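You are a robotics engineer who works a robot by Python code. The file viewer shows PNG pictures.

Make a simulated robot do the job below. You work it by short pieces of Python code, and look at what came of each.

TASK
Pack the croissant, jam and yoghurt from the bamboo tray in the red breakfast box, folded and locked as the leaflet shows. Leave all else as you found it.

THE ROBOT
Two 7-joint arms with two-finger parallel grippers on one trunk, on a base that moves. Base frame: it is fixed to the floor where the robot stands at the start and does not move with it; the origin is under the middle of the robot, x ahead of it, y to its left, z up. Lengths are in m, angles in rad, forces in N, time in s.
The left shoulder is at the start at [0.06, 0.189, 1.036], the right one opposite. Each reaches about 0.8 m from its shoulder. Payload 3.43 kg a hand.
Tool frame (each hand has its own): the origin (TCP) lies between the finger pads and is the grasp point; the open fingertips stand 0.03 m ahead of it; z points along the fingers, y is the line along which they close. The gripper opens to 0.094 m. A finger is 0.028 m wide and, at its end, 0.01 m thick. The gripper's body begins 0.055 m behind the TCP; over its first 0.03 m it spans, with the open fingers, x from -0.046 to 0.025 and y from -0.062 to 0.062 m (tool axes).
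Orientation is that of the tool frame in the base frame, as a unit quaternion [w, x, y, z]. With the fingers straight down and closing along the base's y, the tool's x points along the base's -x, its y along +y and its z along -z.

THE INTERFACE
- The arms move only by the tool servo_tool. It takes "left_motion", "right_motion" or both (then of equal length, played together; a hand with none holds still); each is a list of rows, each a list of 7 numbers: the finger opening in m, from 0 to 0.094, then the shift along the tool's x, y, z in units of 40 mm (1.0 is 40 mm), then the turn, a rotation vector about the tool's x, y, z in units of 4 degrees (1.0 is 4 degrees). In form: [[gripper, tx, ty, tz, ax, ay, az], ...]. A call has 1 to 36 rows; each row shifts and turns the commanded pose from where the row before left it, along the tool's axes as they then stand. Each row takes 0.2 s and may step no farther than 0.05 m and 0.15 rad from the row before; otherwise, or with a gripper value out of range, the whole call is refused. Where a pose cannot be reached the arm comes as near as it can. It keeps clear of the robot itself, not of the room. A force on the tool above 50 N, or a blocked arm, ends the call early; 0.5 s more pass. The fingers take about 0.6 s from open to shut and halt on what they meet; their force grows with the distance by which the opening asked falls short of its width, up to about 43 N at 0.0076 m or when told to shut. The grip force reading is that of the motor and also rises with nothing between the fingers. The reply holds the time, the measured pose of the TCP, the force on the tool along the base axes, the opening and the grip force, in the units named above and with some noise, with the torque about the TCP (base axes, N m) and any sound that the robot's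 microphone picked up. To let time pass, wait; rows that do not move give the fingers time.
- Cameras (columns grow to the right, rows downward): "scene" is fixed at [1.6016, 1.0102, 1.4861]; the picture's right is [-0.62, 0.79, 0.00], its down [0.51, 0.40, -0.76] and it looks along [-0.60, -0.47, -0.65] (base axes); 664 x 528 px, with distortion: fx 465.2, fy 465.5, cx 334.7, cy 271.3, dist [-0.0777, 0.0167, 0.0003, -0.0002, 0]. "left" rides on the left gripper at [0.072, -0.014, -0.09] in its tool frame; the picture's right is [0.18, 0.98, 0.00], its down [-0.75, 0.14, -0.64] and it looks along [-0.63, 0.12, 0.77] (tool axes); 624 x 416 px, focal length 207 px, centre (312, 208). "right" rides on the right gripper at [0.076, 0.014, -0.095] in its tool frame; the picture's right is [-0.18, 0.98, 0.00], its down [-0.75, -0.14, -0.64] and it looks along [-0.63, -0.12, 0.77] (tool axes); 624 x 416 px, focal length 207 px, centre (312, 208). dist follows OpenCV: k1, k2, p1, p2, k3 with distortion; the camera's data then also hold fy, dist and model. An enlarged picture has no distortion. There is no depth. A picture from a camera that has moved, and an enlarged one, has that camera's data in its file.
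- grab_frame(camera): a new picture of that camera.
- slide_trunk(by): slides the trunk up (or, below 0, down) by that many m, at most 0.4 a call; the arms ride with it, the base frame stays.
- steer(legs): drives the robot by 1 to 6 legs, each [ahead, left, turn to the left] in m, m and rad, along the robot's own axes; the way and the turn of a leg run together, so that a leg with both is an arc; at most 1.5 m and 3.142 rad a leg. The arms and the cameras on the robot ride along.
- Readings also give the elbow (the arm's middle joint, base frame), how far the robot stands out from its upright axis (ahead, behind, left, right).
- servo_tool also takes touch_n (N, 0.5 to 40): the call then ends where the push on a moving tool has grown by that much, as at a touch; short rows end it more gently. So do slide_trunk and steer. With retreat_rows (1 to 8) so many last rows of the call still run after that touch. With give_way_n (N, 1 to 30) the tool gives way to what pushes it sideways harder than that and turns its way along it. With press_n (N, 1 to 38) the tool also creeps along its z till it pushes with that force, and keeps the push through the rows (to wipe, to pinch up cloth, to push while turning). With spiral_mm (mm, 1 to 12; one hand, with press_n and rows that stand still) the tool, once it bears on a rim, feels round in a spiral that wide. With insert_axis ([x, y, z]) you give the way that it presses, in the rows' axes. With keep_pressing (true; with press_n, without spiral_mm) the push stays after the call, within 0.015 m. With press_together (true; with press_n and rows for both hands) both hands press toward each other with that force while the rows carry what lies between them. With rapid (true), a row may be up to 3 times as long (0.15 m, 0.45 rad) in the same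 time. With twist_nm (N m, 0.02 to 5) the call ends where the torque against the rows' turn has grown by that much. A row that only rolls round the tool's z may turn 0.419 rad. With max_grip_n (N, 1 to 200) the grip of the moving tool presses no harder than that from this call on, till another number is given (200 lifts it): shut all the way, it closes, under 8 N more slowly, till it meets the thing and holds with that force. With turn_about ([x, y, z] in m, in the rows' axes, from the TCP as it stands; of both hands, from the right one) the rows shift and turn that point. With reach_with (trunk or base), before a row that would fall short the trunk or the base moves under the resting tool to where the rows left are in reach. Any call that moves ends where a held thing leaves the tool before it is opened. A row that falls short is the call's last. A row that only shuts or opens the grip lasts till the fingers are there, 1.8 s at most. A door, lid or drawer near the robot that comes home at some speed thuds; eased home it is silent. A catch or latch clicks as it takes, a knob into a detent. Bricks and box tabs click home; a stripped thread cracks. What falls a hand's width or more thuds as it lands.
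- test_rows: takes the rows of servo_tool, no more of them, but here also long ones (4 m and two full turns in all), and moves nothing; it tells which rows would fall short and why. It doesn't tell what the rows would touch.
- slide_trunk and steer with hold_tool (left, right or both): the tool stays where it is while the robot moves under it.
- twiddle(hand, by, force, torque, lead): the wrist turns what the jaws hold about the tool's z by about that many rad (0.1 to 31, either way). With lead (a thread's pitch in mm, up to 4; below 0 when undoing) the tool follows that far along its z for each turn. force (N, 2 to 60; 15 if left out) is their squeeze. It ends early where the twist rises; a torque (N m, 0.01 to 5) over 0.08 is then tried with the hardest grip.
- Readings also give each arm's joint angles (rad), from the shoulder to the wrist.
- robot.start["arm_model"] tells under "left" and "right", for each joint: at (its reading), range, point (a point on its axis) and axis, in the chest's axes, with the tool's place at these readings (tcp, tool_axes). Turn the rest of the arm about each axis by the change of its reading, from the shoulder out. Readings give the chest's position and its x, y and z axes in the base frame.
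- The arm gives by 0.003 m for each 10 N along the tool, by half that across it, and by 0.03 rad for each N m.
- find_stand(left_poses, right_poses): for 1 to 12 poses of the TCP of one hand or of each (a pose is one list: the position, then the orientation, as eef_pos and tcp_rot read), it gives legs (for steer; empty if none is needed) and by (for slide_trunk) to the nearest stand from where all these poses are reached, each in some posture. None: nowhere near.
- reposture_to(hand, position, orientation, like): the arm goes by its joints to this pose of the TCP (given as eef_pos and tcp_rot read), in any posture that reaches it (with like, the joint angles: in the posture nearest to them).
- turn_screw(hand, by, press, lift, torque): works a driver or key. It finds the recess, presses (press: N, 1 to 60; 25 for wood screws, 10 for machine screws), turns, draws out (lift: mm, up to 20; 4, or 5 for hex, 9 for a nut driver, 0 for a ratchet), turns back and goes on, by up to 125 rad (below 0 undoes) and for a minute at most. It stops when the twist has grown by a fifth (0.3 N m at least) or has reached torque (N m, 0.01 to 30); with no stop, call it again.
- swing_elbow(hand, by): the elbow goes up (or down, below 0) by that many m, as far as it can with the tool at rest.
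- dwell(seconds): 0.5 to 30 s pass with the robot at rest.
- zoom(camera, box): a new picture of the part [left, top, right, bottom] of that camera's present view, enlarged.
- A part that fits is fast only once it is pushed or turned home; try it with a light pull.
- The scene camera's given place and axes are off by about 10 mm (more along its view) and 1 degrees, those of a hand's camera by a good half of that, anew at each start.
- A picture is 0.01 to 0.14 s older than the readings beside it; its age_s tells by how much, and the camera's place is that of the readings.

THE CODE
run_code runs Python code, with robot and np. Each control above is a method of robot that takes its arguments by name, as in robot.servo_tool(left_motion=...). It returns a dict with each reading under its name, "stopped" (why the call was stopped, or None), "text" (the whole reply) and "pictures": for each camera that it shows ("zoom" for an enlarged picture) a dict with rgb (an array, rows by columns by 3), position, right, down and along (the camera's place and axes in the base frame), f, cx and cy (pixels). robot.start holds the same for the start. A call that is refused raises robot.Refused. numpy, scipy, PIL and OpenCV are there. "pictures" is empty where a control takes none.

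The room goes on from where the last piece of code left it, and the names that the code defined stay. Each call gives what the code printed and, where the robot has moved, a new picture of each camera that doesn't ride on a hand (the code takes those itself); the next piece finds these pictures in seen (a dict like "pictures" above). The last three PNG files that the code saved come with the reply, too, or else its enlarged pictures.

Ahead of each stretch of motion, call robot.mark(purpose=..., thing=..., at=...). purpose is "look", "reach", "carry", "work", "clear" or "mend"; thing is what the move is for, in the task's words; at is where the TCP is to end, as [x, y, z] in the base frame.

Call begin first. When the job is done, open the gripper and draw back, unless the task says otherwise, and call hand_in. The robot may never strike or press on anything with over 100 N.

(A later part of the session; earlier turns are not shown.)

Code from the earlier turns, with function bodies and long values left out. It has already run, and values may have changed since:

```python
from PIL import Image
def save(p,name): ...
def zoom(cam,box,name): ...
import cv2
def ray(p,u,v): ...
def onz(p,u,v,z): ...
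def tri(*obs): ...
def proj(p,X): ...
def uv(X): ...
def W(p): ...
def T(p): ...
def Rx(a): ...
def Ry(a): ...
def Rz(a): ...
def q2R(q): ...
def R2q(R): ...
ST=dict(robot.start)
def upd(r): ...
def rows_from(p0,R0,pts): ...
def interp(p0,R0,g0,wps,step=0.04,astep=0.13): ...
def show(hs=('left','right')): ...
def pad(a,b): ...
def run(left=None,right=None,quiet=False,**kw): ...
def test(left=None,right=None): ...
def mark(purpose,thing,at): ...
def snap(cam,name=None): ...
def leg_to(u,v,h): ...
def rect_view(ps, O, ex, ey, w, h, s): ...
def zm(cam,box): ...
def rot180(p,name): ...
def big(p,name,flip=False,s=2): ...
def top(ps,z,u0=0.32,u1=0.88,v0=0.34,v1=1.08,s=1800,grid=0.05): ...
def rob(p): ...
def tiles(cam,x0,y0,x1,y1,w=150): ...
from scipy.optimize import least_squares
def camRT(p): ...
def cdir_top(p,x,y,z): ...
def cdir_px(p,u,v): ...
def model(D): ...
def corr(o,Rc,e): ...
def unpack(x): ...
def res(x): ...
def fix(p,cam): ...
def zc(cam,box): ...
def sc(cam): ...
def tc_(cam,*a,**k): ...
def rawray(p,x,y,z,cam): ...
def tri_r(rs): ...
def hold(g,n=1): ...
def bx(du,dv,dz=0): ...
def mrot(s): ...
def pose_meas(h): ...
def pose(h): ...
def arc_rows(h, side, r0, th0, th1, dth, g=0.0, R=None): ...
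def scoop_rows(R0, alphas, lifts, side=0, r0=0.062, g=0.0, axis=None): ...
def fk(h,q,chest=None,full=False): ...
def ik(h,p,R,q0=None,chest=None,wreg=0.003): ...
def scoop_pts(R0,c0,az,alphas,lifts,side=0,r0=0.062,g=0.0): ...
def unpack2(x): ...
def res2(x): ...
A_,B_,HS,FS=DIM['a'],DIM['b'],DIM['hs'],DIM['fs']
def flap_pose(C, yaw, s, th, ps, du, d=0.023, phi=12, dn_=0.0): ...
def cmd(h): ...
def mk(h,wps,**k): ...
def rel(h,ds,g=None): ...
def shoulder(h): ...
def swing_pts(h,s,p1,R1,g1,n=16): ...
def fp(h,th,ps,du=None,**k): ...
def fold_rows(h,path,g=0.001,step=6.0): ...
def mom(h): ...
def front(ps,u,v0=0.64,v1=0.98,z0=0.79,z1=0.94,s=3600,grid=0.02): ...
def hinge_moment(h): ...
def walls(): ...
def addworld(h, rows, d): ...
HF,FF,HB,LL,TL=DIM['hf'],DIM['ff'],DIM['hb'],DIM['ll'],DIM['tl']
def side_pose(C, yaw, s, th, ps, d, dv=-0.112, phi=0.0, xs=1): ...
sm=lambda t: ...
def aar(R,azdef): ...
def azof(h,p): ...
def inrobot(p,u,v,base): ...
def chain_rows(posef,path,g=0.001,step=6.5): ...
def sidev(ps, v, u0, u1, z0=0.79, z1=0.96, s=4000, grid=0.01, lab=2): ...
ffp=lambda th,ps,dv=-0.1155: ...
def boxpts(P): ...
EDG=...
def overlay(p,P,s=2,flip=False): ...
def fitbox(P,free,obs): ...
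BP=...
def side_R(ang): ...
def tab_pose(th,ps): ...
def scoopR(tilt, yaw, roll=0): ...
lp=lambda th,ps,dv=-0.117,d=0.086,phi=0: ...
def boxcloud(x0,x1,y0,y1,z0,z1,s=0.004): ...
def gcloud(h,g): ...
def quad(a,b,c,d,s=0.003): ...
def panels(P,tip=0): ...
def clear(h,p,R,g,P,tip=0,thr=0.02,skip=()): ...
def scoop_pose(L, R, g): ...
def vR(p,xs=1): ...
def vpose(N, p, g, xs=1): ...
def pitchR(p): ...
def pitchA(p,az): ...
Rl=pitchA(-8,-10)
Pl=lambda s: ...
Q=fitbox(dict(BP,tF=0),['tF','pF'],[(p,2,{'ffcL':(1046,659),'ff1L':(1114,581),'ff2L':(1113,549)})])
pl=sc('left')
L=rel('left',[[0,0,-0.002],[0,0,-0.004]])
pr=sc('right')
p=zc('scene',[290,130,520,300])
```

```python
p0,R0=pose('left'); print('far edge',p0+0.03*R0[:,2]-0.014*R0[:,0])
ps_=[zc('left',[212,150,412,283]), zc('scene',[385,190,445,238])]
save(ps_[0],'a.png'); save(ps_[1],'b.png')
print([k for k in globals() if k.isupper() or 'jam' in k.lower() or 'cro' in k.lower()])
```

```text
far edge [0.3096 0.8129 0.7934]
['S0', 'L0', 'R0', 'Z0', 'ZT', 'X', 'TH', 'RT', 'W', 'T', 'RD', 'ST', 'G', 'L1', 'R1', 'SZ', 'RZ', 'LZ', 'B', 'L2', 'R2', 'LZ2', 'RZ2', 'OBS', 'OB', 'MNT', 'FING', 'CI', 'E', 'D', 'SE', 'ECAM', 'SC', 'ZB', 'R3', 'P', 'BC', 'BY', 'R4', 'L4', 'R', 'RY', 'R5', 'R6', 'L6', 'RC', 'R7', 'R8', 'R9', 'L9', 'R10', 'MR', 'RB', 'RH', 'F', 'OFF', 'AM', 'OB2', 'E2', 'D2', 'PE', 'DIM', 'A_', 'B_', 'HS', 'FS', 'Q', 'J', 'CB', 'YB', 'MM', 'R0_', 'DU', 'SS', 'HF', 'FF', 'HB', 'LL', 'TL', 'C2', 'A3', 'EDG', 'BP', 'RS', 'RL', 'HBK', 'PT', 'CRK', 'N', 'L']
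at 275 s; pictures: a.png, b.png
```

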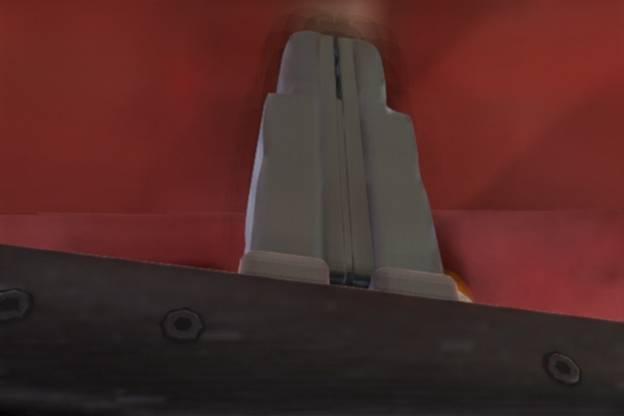

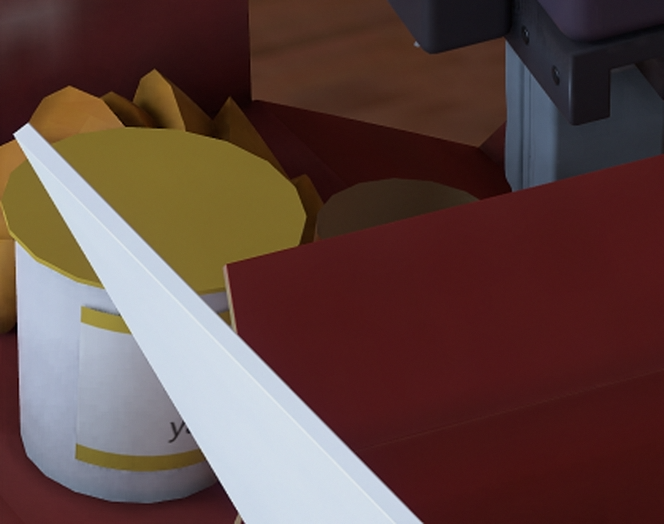

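```python
def onz(p,x,y,z):
    o,d=ray(p,x,y); return T(o+d*(z-o[2])/d[2])
for xy in[(316,225),(345,188),(400,178),(450,184),(478,198)]: print(onz(ps_[1],*xy,0.8455))
print('jam from left',onz(ps_[0],447,272,0.81),onz(ps_[0],447,272,0.835),onz(ps_[0],470,300,0.8455))
print('base visible to',[onz(ps_[0],x,y,0.802).round(3) for x,y in[(20,245),(120,255),(230,268)]])
print('crease',onz(ps_[0],100,213,0.8015),onz(ps_[0],560,210,0.8015))
print('croissant end',onz(ps_[1],305,175,0.82),onz(ps_[1],305,175,0.81))
```

```text
[0.3854 0.8264 0.8455]
[0.3711 0.8155 0.8455]
[0.3571 0.8168 0.8455]
[0.3478 0.8236 0.8455]
[0.345  0.8313 0.8455]
jam from left [0.3429 0.8485 0.81  ] [0.322  0.8408 0.835 ] [0.3204 0.8431 0.8455]
base visible to [array([0.339, 0.735, 0.802]), array([0.342, 0.761, 0.802]), array([0.347, 0.79 , 0.802])]
crease [0.3288 0.7576 0.8015] [0.3292 0.8789 0.8015]
croissant end [0.3537 0.7734 0.82  ] [0.3447 0.7602 0.81  ]
at 275 s; pictures: none, as the robot has not moved
```

```python
Rl2=pitchA(-5,-6)
fe=lambda X,R=Rl2: np.array(X)-0.03*R[:,2]+0.014*R[:,0]
mark('work','red breakfast box (tilt it to raise the lid edge)',fe([0.338,0.803,0.798]))
L=mk('left',[(fe([0.318,0.809,0.810],Rl),Rl,0.0,0.012),(fe([0.337,0.803,0.812]),Rl2,0.0,0.010),(fe([0.338,0.803,0.803]),Rl2,0.0,0.005),(fe([0.338,0.803,0.798]),Rl2,0.0,0.0017)])
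r=run(L)
p0,R0=pose('left'); print('far edge',p0+0.03*R0[:,2]-0.014*R0[:,0])
pr=sc('right'); Image.fromarray(overlay(pr,BP,2)).save('b.png')
p=zc('scene',[290,130,520,300]); Image.fromarray(overlay(p,BP,2)).save('c.png')
```

```text
left p [0.3245 0.8052 0.8308] z [-0.087  0.001 -0.996] y [ 0.1    0.995 -0.007] F [-2.3  1.4  7.5] w 0.0 gf 0.3 q [-0.417, 0.878, 0.271, 1.822, 0.124, 0.25, 0.195] elb [0.267 0.837 1.294]
t 277.1 base [-0.0469  0.765 ] -0.002 chest z 1.1603 stopped None
  >> left joints allow a turn about the tool's z of: [3.142, -2.793]
far edge [0.3358 0.8039 0.7997]
at 277 s; pictures: scene, b.png, c.png
```

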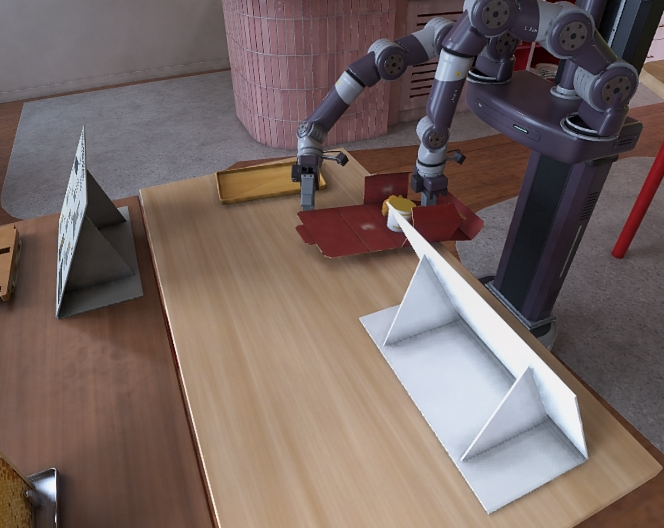

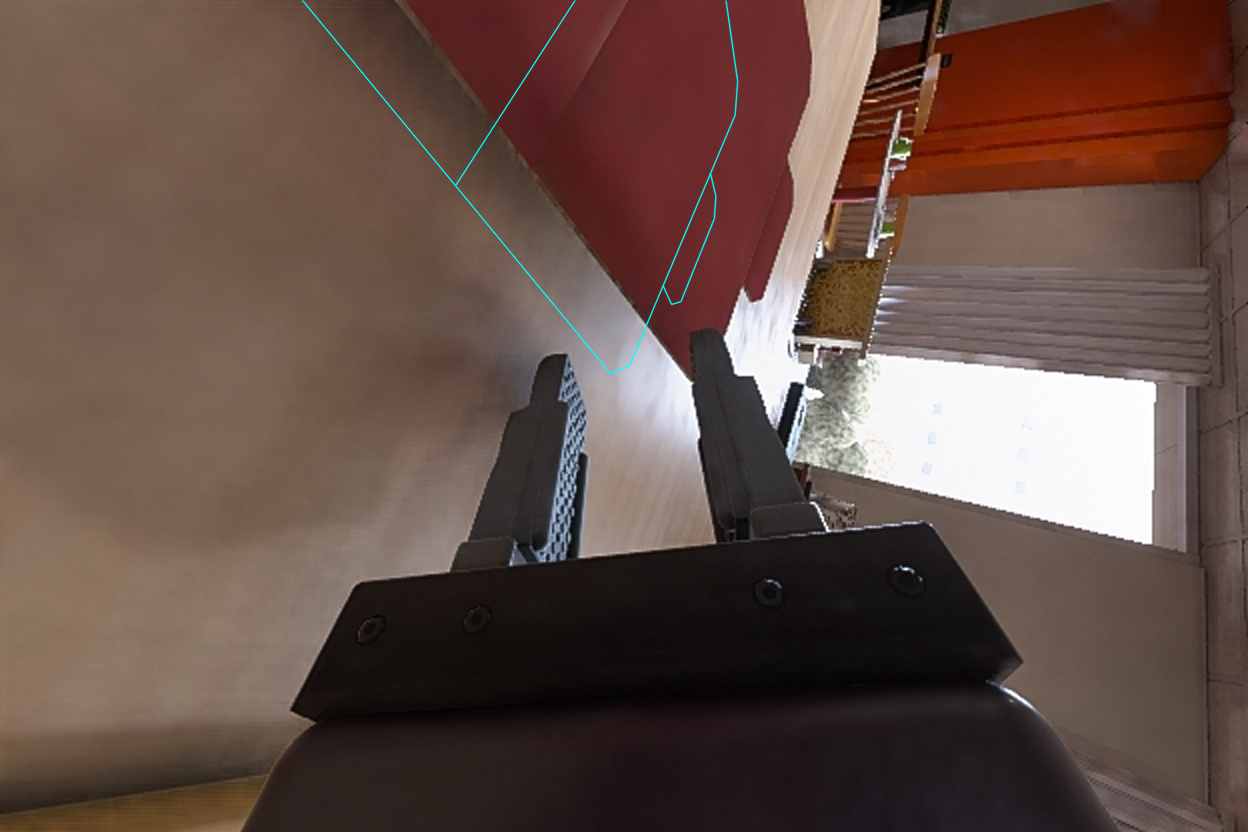

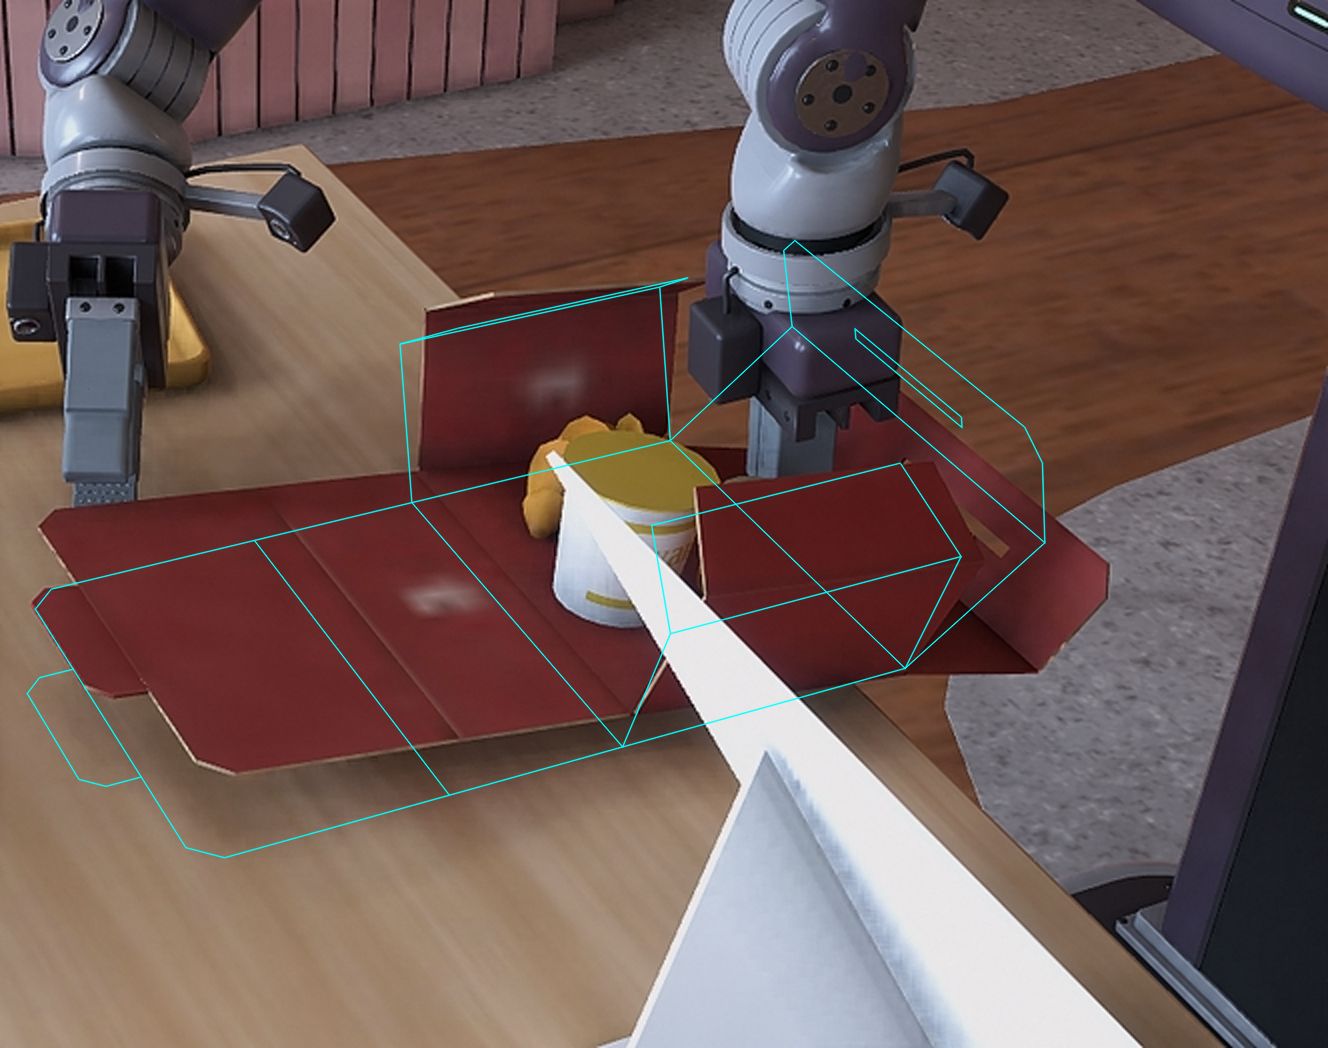

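```python
def onv(p,x,y,v):
    o,d=ray(p,x,y); o=T(o); d=T(d); return o+d*(v-o[1])/d[1]
for n,xy in[('lid1R',(54,510)),('lidcR',(272,492)),('BR',(417,472))]: print(n,onv(p,xy[0]/2,xy[1]/2,0.714))
for n,xy in[('lid1L',(235,773)),('lidcL',(462,738)),('BL',(631,715))]: print(n,onv(p,xy[0]/2,xy[1]/2,0.9144))
for xy in[(690,379),(600,268),(515,152),(400,4)]: print(onv(pr,xy[0]/2,xy[1]/2,0.714))
```

```text
lid1R [0.6468 0.714  0.842 ]
lidcR [0.5426 0.714  0.8248]
BR [0.4692 0.714  0.8172]
lid1L [0.6455 0.9144 0.8424]
lidcL [0.5472 0.9144 0.8291]
BL [0.4689 0.9144 0.8169]
[0.6425 0.714  0.8427]
[0.581  0.714  0.8317]
[0.5455 0.714  0.8279]
[0.5184 0.714  0.8236]
at 277 s; pictures: none, as the robot has not moved
```

```python
def lidpt(th,ps,d,dv=-0.1002):
    e=lambda t:np.array([np.cos(np.radians(t)),0,np.sin(np.radians(t))])
    return np.array([BP['cu']+A_,BP['cv']+dv,0.8015])+HB*e(th)+d*e(th+ps)
def fork(Cn,tilt,yaw,roll,g,s=0.014):
    R=scoopR(tilt,yaw,roll); return np.array(Cn)+(s-0.03)*R[:,2]+g/2*R[:,1],R,g
way=[fork([0.612,0.714,0.8325],30,25,8,0.04,0.015)]
for ga,ti,ya,g in[(18,29,20,0.04),(30,27,14,0.037),(42,23,8,0.033),(55,16,4,0.027),(68,8,1,0.021),(80,0,0,0.014)]:
    way.append(fork(lidpt(0.75*ga,0.25*ga,0.068),ti,ya,ga,g,0.014))
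q=None
for (pp,R,g),ga in zip(way,[8,18,30,42,55,68,80]):
    q,e=ik('right',pp,R,q0=q)
    print(ga,pp.round(3),q.round(2),round(e,4),clear('right',pp,R,g,dict(BP,tB=0.75*ga,pB=0.25*ga),0,0.025,skip=('lid',)))
Rr=mk('right',[way[0]+(0.012,)]); print(len(Rr)); test(None,mk('right',way,step=0.02))
```

```text
8 [0.607 0.711 0.857] [ 0.04  1.43  0.2   0.85 -1.53 -0.93  2.19] 0.0001 [('f-', 'table', 0.0152), ('cam', 'wallR', 0.0109), ('cam', 'flapR', 0.0109)]
18 [0.605 0.71  0.865] [ 0.06  1.44  0.23  0.81 -1.48 -1.01  1.97] 0.0 [('f-', 'table', 0.0232), ('cam', 'wallR', 0.0098), ('cam', 'flapR', 0.0098)]
30 [0.591 0.708 0.886] [ 0.08  1.37  0.3   0.84 -1.45 -1.12  1.7 ] 0.0 [('cam', 'wallR', 0.018), ('cam', 'flapR', 0.018)]
42 [0.575 0.706 0.904] [ 0.11  1.33  0.35  0.84 -1.48 -1.25  1.46] 0.0 []
55 [0.556 0.702 0.919] [ 0.13  1.35  0.36  0.79 -1.52 -1.41  1.24] 0.0 []
68 [0.535 0.7   0.931] [ 0.15  1.38  0.36  0.72 -1.61 -1.55  1.06] 0.0 []
80 [0.516 0.698 0.939] [ 0.15  1.43  0.34  0.65 -1.69 -1.67  0.9 ] 0.0 [('cam', 'tray', 0.0211)]
3
every row is in reach
at 277 s; pictures: scene
```

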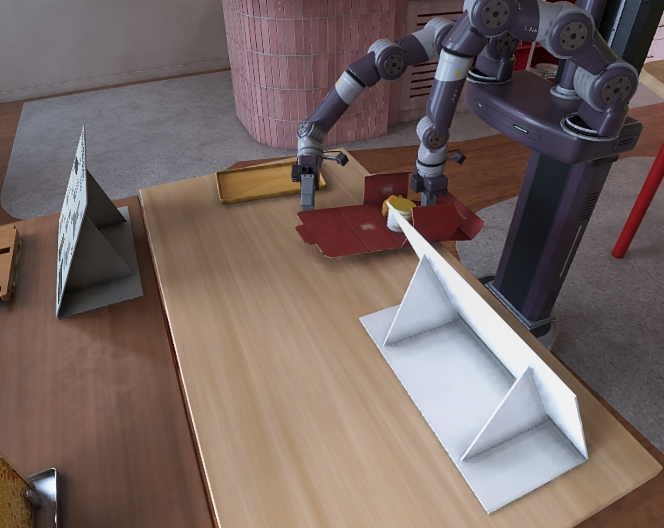

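```python
w0=fork([0.612,0.714,0.8335],30,20,8,0.04,0.015)
mark('reach','lid of the red breakfast box',w0[0])
r=run(None,mk('right',[w0+(0.009,)]))
pr=sc('right'); big(pr,'b.png')
p=zc('scene',[280,130,510,300]); big(p,'c.png')
```

```text
right p [0.6067 0.7124 0.8584] z [ 0.357  0.815 -0.456] y [0.046 0.472 0.88 ] F [ 0.1 -0.3  0.5] w 0.0399 gf 0.0 q [0.052, 1.496, 0.126, 0.784, -1.656, -0.99, 2.269] elb [0.325 0.556 1.13 ]
t 278.4 base [-0.0469  0.765 ] -0.002 chest z 1.1602 stopped None
  >> right joints allow a turn about the tool's z of: [0.698, -5.585]
at 278 s; pictures: scene, b.png, c.png
```

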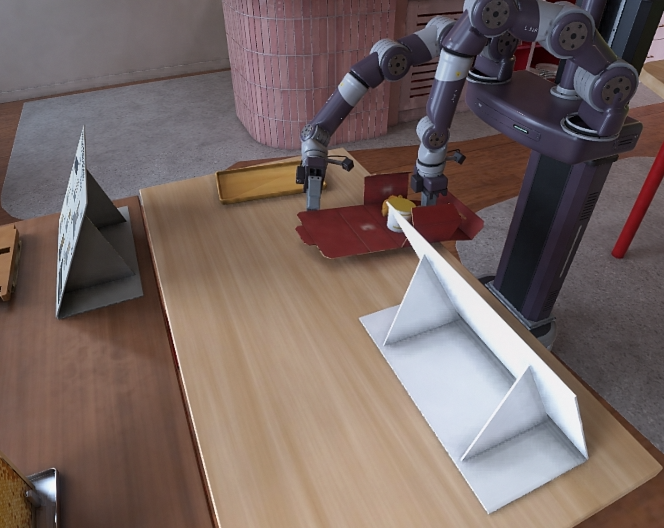

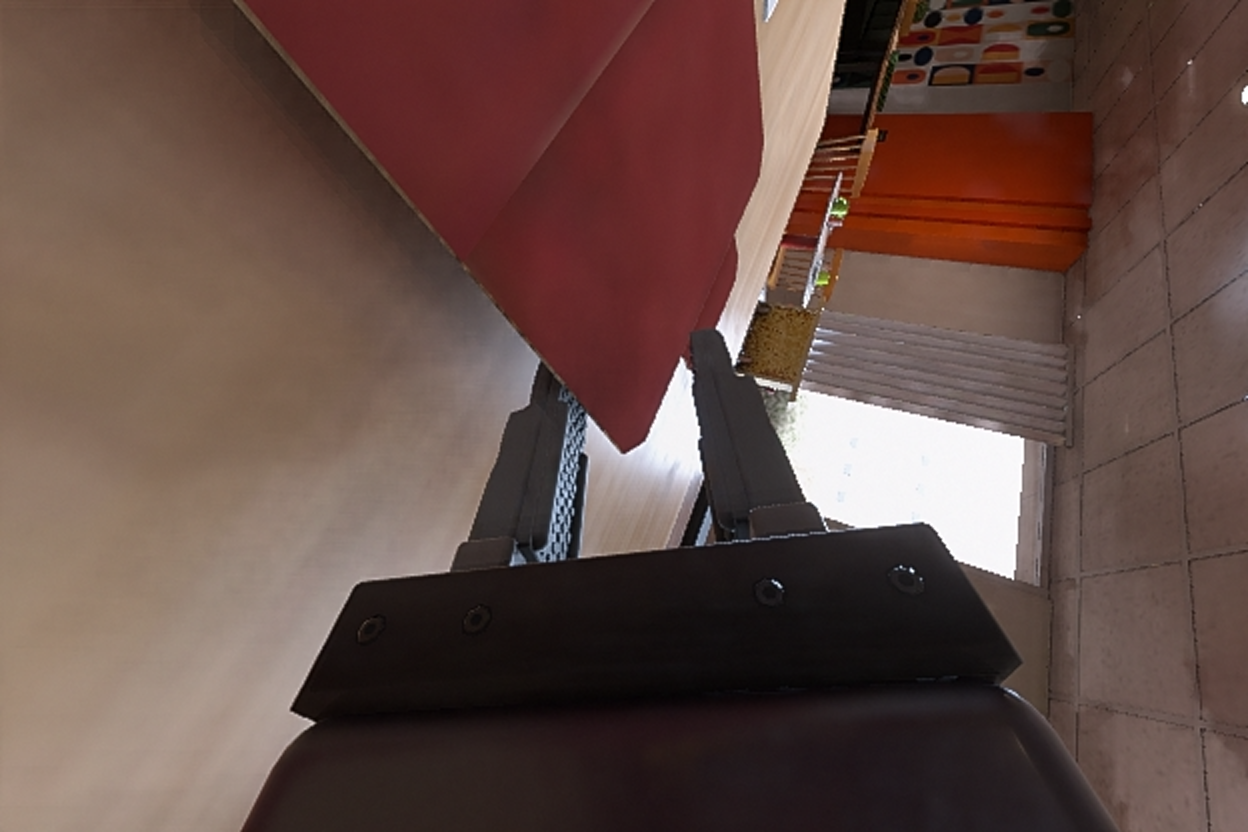

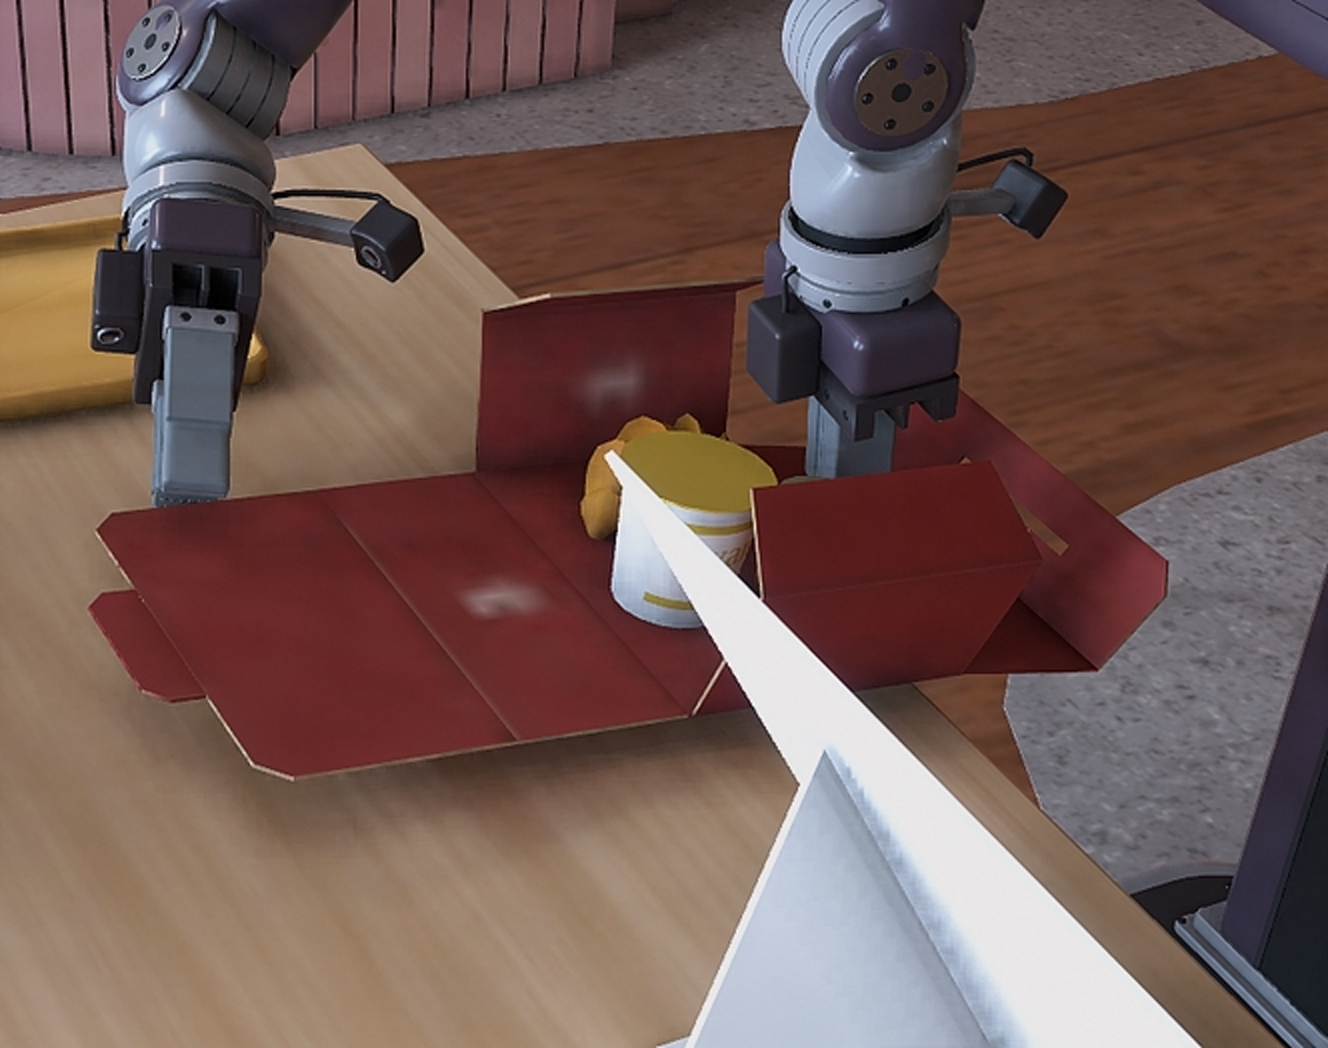

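```python
p0,R0=cmd('left')
L=mk('left',[(p0+[0,0,0.007],None,0.0,0.0014),(p0+[0.001,0,0.03],None,0.0,0.012),([0.338,0.808,0.95],None,0.0,0.025),([0.37,0.812,1.01],pitchA(3,-4),0.0,0.03)])
way=[fork(lidpt(0.75*ga,0.25*ga,0.068),ti,ya,ga,g,0.015) for ga,ti,ya,g in[(18,29,16,0.04),(30,27,12,0.037),(42,23,8,0.033)]]
Rr=hold(0.04,5)+mk('right',way,step=0.009,astep=0.08)
print(len(L),len(Rr))
mark('work','lid of the red breakfast box (lift)',way[-1][0])
r=run(L,Rr)
pr=sc('right'); big(pr,'b.png')
p=zc('scene',[290,110,520,290]); Image.fromarray(overlay(p,dict(BP,tB=31.5,pB=10.5),2)).save('c.png')
```

```text
14 15
left p [0.3729 0.8107 1.0099] z [ 0.048  0.    -0.999] y [0.076 0.997 0.004] F [-0.2 -0.5  0.3] w 0.0 gf 0.1 q [-0.38, 0.476, 0.115, 1.929, -0.035, 0.576, 0.335] elb [0.183 0.88  1.414]
right p [0.5754 0.705  0.9035] z [ 0.363  0.91  -0.203] y [-0.57   0.389  0.724] F [ 0.4 -0.1  0.1] w 0.0328 gf 0.0 q [0.106, 1.33, 0.339, 0.869, -1.463, -1.248, 1.443] elb [0.317 0.54  1.152]
t 281.8 base [-0.0469  0.765 ] -0.001 chest z 1.1608 stopped None
  >> left joints allow a turn about the tool's z of: [3.316, -2.618]
  >> right joints allow a turn about the tool's z of: [1.571, -4.712]
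at 282 s; pictures: scene, b.png, c.png
```

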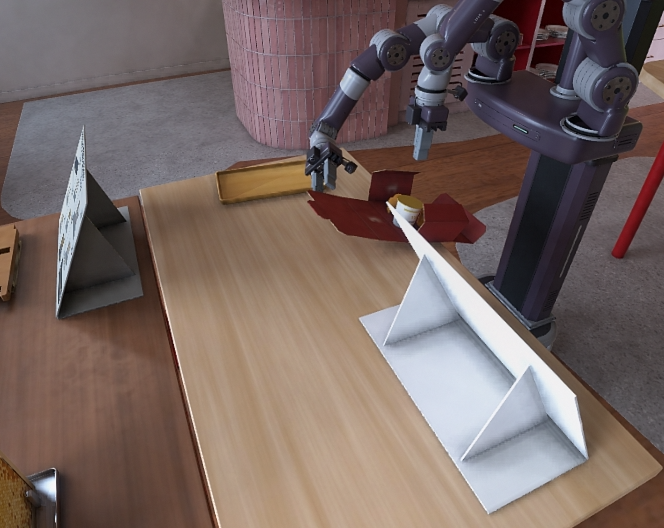

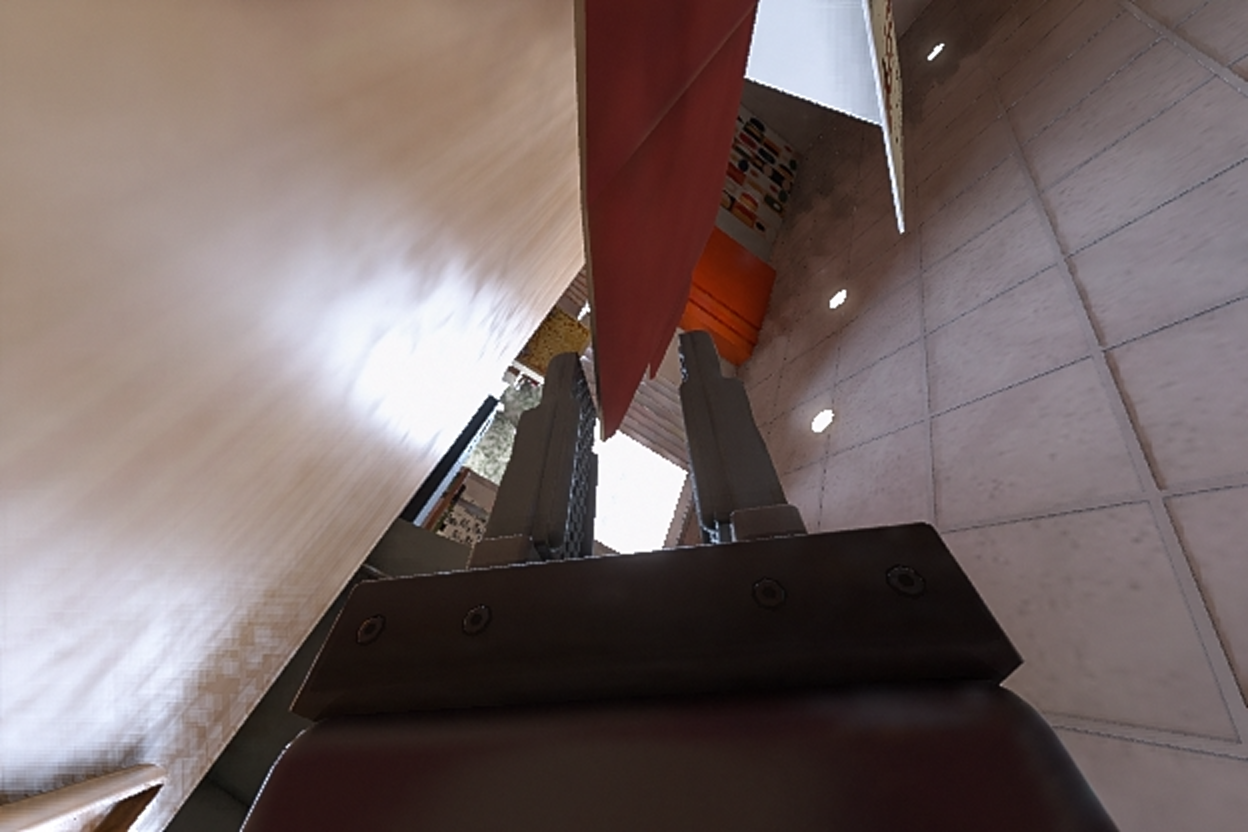

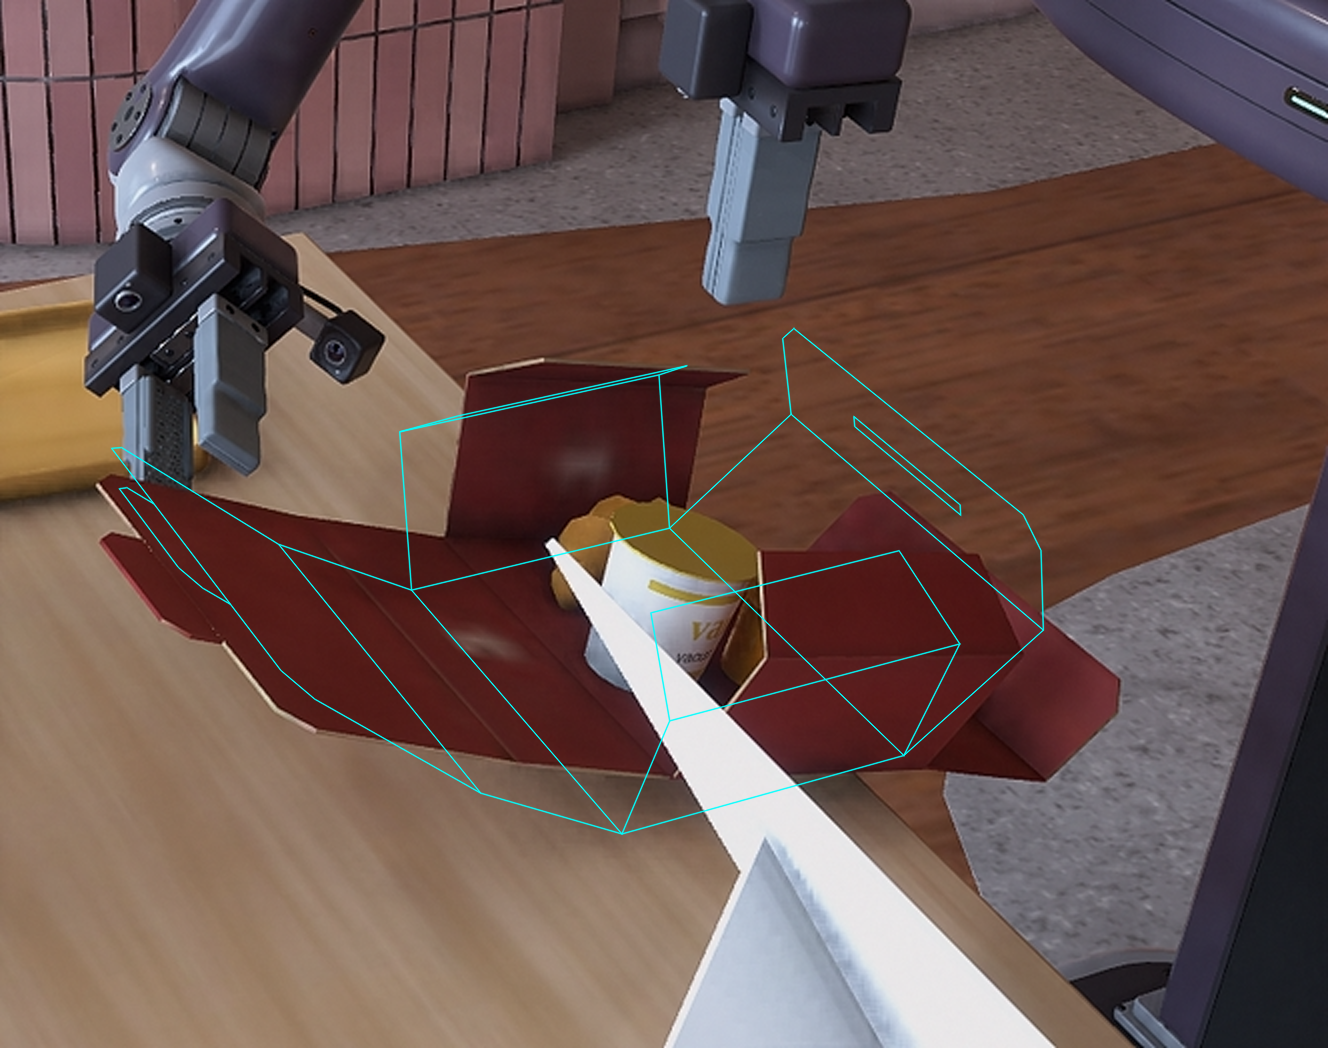

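```python
pl=sc('left'); big(pl,'a.png')
for n,xy in[('lid1R',(108,478)),('lidcR',(315,521)),('BR',(446,537))]: print(n,onv(p,xy[0]/2,xy[1]/2,0.714))
for n,xy in[('lid1L',(316,729)),('lidcL',(520,762)),('BL',(677,775)),('ffcL',(1046,779))]: print(n,onv(p,xy[0]/2,xy[1]/2,0.9144))
```

```text
lid1R [0.6197 0.714  0.8956]
lidcR [0.5217 0.714  0.8506]
BR [0.4545 0.714  0.8258]
lid1L [0.6123 0.9144 0.895 ]
lidcL [0.5228 0.9144 0.8533]
BL [0.4477 0.9144 0.8246]
ffcL [0.2496 0.9144 0.7635]
at 282 s; pictures: a.png
```

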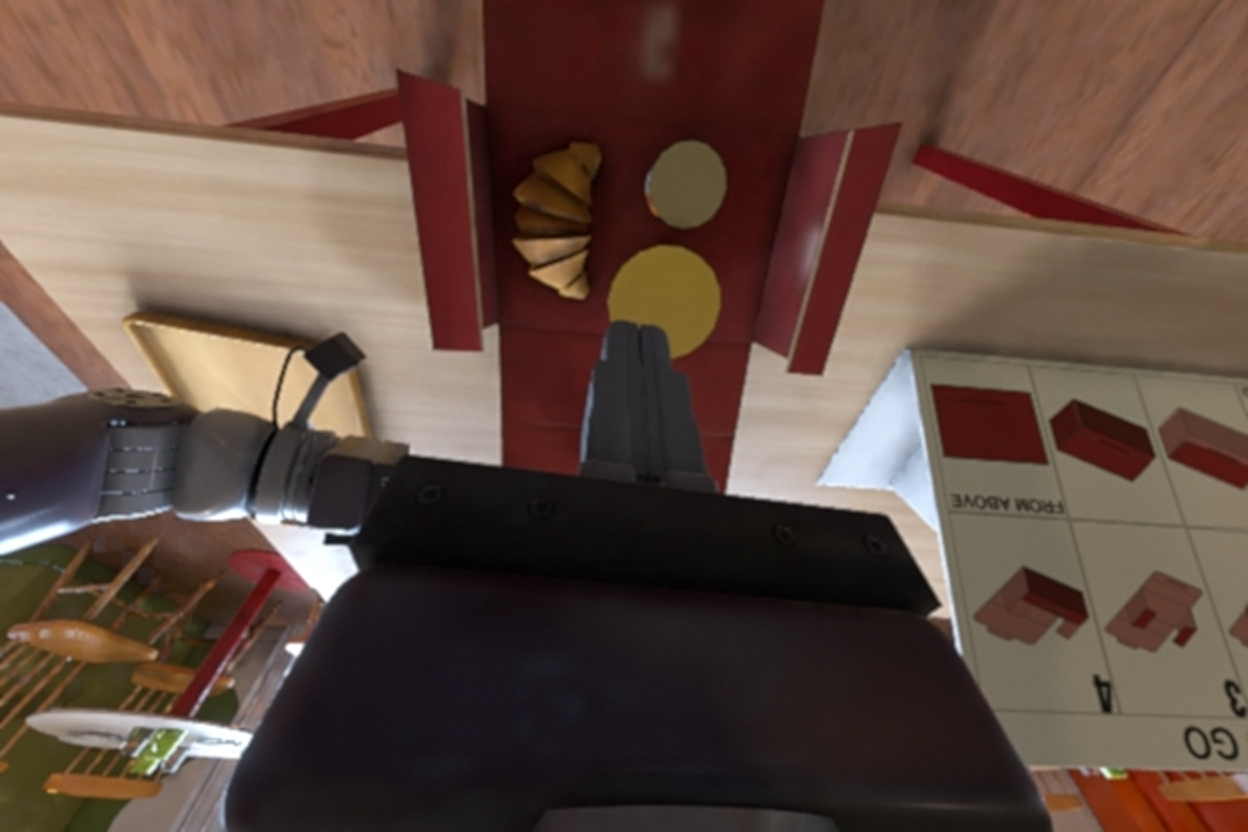

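```python
def boxpts6(P):
    M=boxpts(dict(P,cu=0,cv=0,yaw=0)); R=Rz(P['yaw'])@Ry(-P['tip'])@Rx(P.get('rol',0))
    return {k:np.array([P['cu'],P['cv'],P['cz']])+R@(v-[0,0,0.8012]) for k,v in M.items()}
def fit6(P,free,obs):
    def f(x):
        Q=dict(P); Q.update(zip(free,x)); M=boxpts6(Q); r=[]
        for p,s,o in obs:
            for k,(u,v) in o.items():
                oo,d=ray(p,u/s,v/s); r+=list(np.cross(W(M[k])-oo,d))
        return np.array(r)*1000
    s=least_squares(f,[P[k] for k in free],x_scale=[0.001 if k in('cu','cv','cz') else 1 for k in free]); Q=dict(P); Q.update(zip(free,[float(x) for x in s.x]))
    print({k:round(v,4) for k,v in Q.items()},'rms mm',round(float(np.sqrt(np.mean(s.fun**2))),2)); return Q
def overlay6(p,P,s=2):
    im=cv2.resize(np.asarray(p['rgb']).astype(np.uint8),None,fx=s,fy=s,interpolation=cv2.INTER_CUBIC); M=boxpts6(P)
    for a,b in EDG:
        X=[W(M[a]),W(M[b])]
        if min((x-p['position'])@p['along'] for x in X)<0.02: continue
        q=[tuple(int(round(c*s*16)) for c in proj(p,x)) for x in X]
        if max(abs(c) for z_ in q for c in z_)<2e6: cv2.line(im,q[0],q[1],(0,255,255),1,cv2.LINE_AA,4)
    return im
obs=[(p,2,{'lid1R':(108,478),'lid2R':(96,485),'BR':(446,537),'lid1L':(316,729),'lid2L':(272,709),'lidcL':(520,762),'BL':(677,775),'ffcL':(1046,779),'ff1L':(1119,711),'ff2L':(1119,682),'crBR':(468,375),'tipBR':(543,360),'tipFR':(746,374),'crBL':(766,659),'tipBL':(759,551),'tipFL':(980,554)}),
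     (pl,2,{'BR':(499,323),'BL':(752,342),'FL':(801,137),'FR':(486,107),'crFR':(397,69),'crFL':(902,122),'crBR':(433,349),'crBL':(822,374),'lidcR':(501,425),'lidcL':(738,437)}),
     (pr,2,{'lid1R':(605,440)})]
P6=fit6(dict(BP,cu=0.385,cz=0.807,tip=15,tB=5,pB=4,tF=-5),['cu','cv','cz','yaw','tip','tB','pB','tF','pF','tL','pL','tR','pR'],obs)
Image.fromarray(overlay6(p,P6)).save('c.png'); Image.fromarray(overlay6(pr,P6)).save('b.png'); Image.fromarray(overlay6(pl,P6)).save('a.png')
M=boxpts6(P6); pp,R=pose('right')
for k in('lidcR','lid1R','lid2R'): print(k,M[k],'in tool',R.T@(M[k]-pp))
```

```text
{'cu': 0.3903, 'cv': 0.8178, 'yaw': 1.703, 'tL': 71.808, 'pL': 71.5667, 'tR': 73.0765, 'pR': 72.7243, 'tF': -6.5902, 'pF': 63.1267, 'tB': 7.8156, 'pB': 1.12, 'xB': 0, 'cz': 0.8102, 'tip': 15.9395} rms mm 0.74
lidcR [0.5332 0.7218 0.8615] in tool [0.0613 0.0002 0.0086]
lid1R [0.6229 0.7245 0.9031] in tool [-0.0319 -0.0198  0.0351]
lid2R [0.6332 0.7365 0.908 ] in tool [-0.0409 -0.0174  0.0488]
at 282 s; pictures: c.png, b.png, a.png
```

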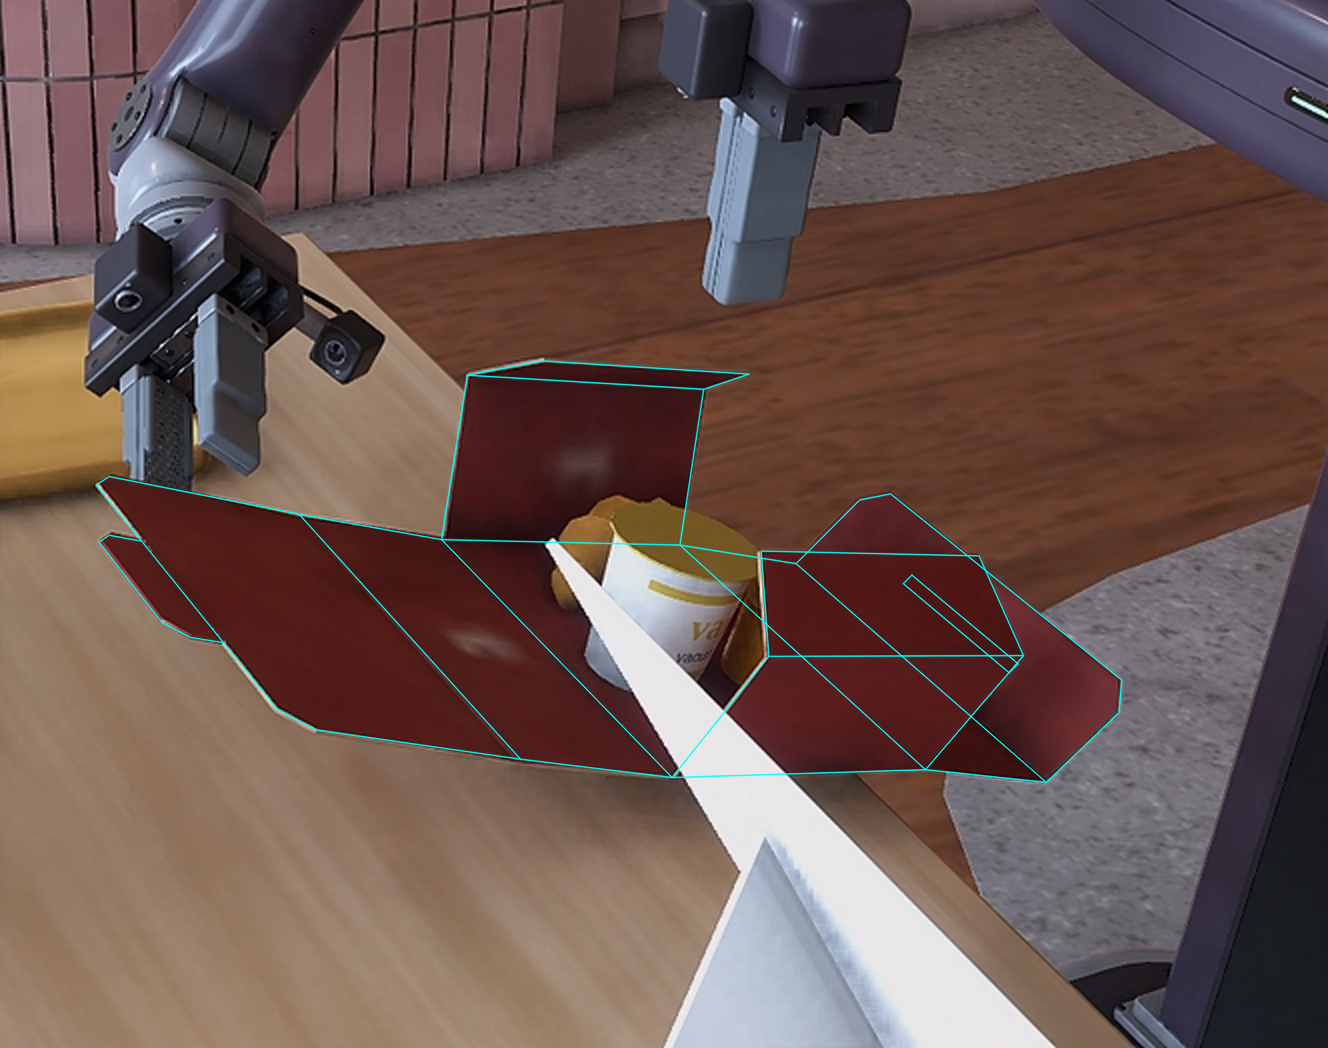

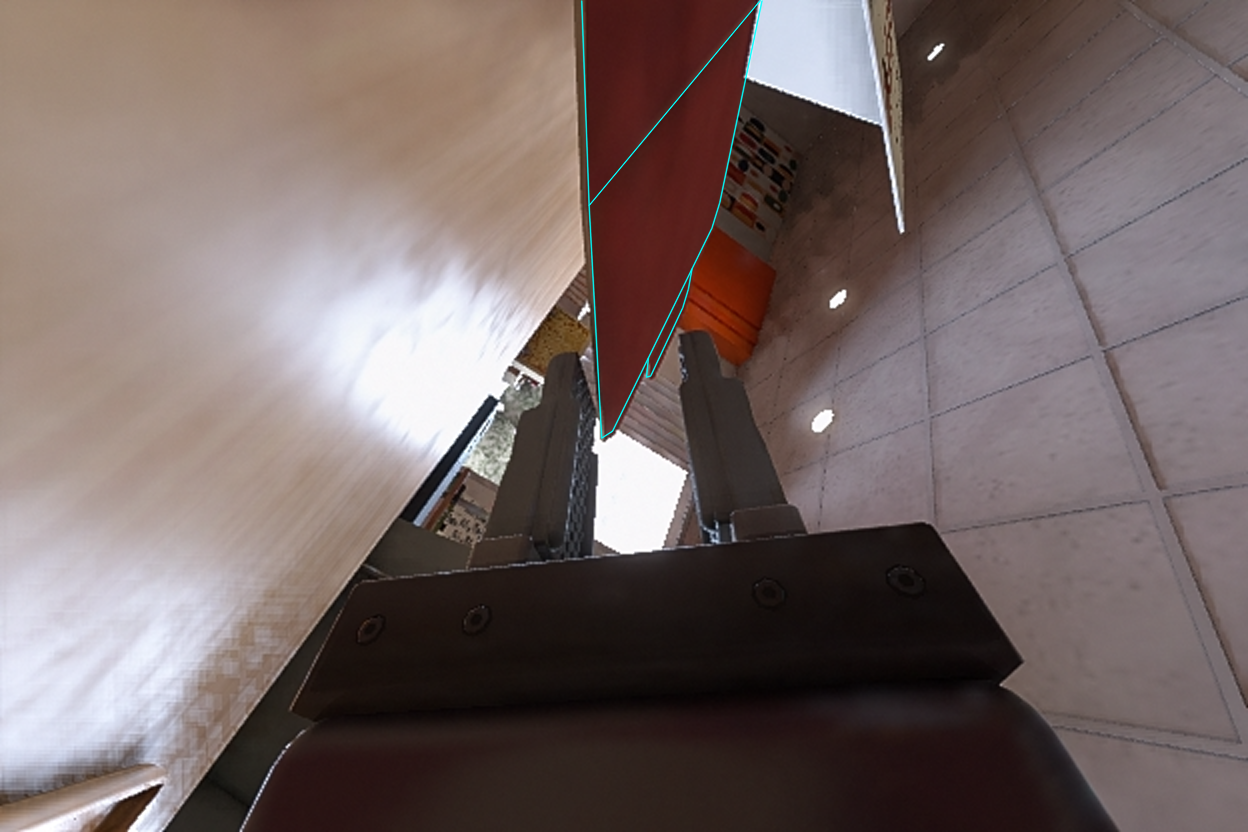

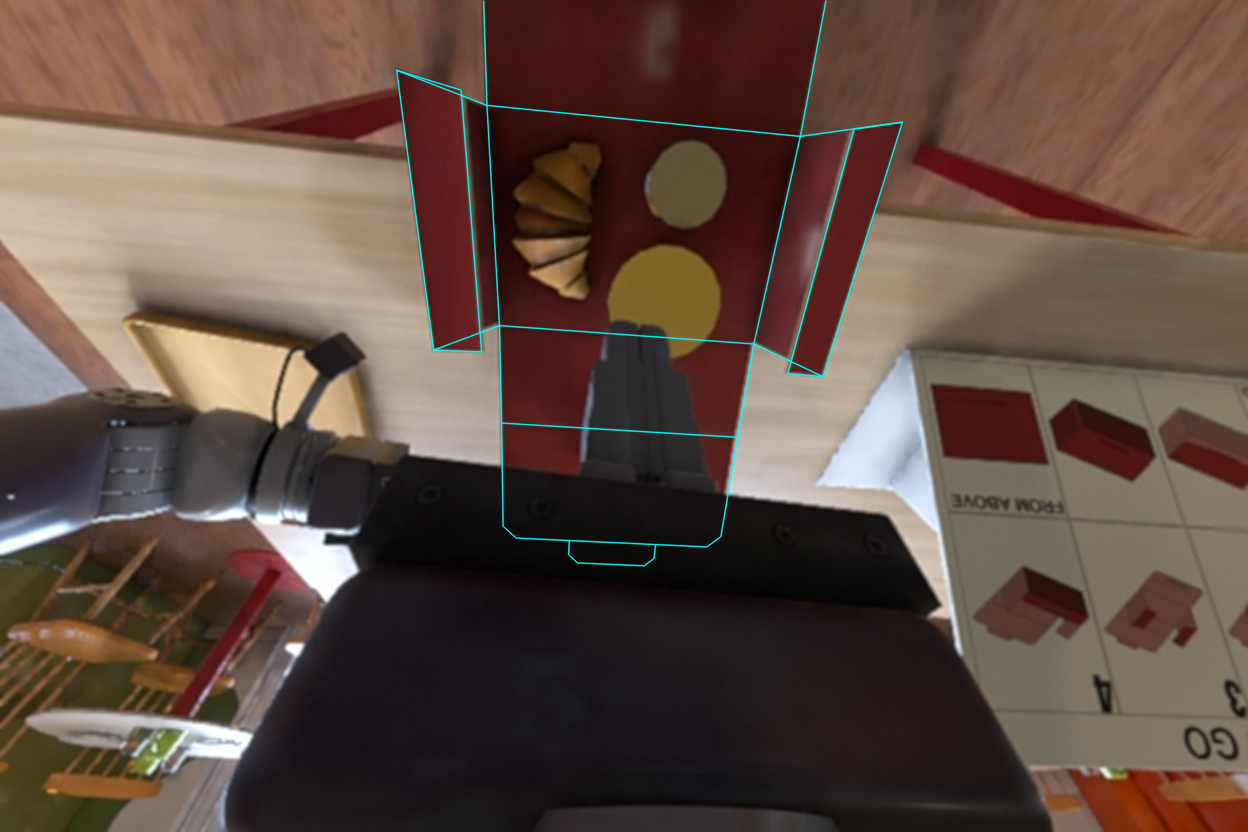

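```python
Rb=Rz(P6['yaw'])@Ry(-P6['tip']); Cb=np.array([P6['cu'],P6['cv'],P6['cz']])
def onbase(p,x,y,h):
    o,d=ray(p,x/2,y/2); o=Rb.T@(T(o)-Cb); d=Rb.T@T(d); return (o+d*(h-o[2])/d[2]).round(4)
print('croissant',[onbase(pl,x,y,h).tolist() for x,y,h in[(586,298,.012),(560,295,.012),(530,274,.015),(513,243,.02),(590,245,.02),(590,205,.02),(601,150,.012),(570,143,.012)]])
print('yoghurt',[onbase(pl,x,y,.065).tolist() for x,y in[(608,298),(721,298),(665,244),(680,357)]])
print('jam',[onbase(pl,x,y,.045).tolist() for x,y in[(648,185),(727,185),(688,140),(688,228)]])
```

```text
croissant [[0.0415, -0.0333, 0.012], [0.0408, -0.0521, 0.012], [0.0274, -0.0727, 0.015], [0.0078, -0.0825, 0.02], [0.005, -0.0315, 0.02], [-0.0188, -0.0325, 0.02], [-0.0501, -0.0273, 0.012], [-0.0522, -0.0467, 0.012]]
yoghurt [[0.0302, -0.0171, 0.065], [0.0251, 0.0508, 0.065], [-0.0023, 0.0134, 0.065], [0.0638, 0.0312, 0.065]]
jam [[-0.0317, 0.0019, 0.045], [-0.0353, 0.0478, 0.045], [-0.0552, 0.0219, 0.045], [-0.011, 0.0285, 0.045]]
at 282 s; pictures: none, as the robot has not moved
```

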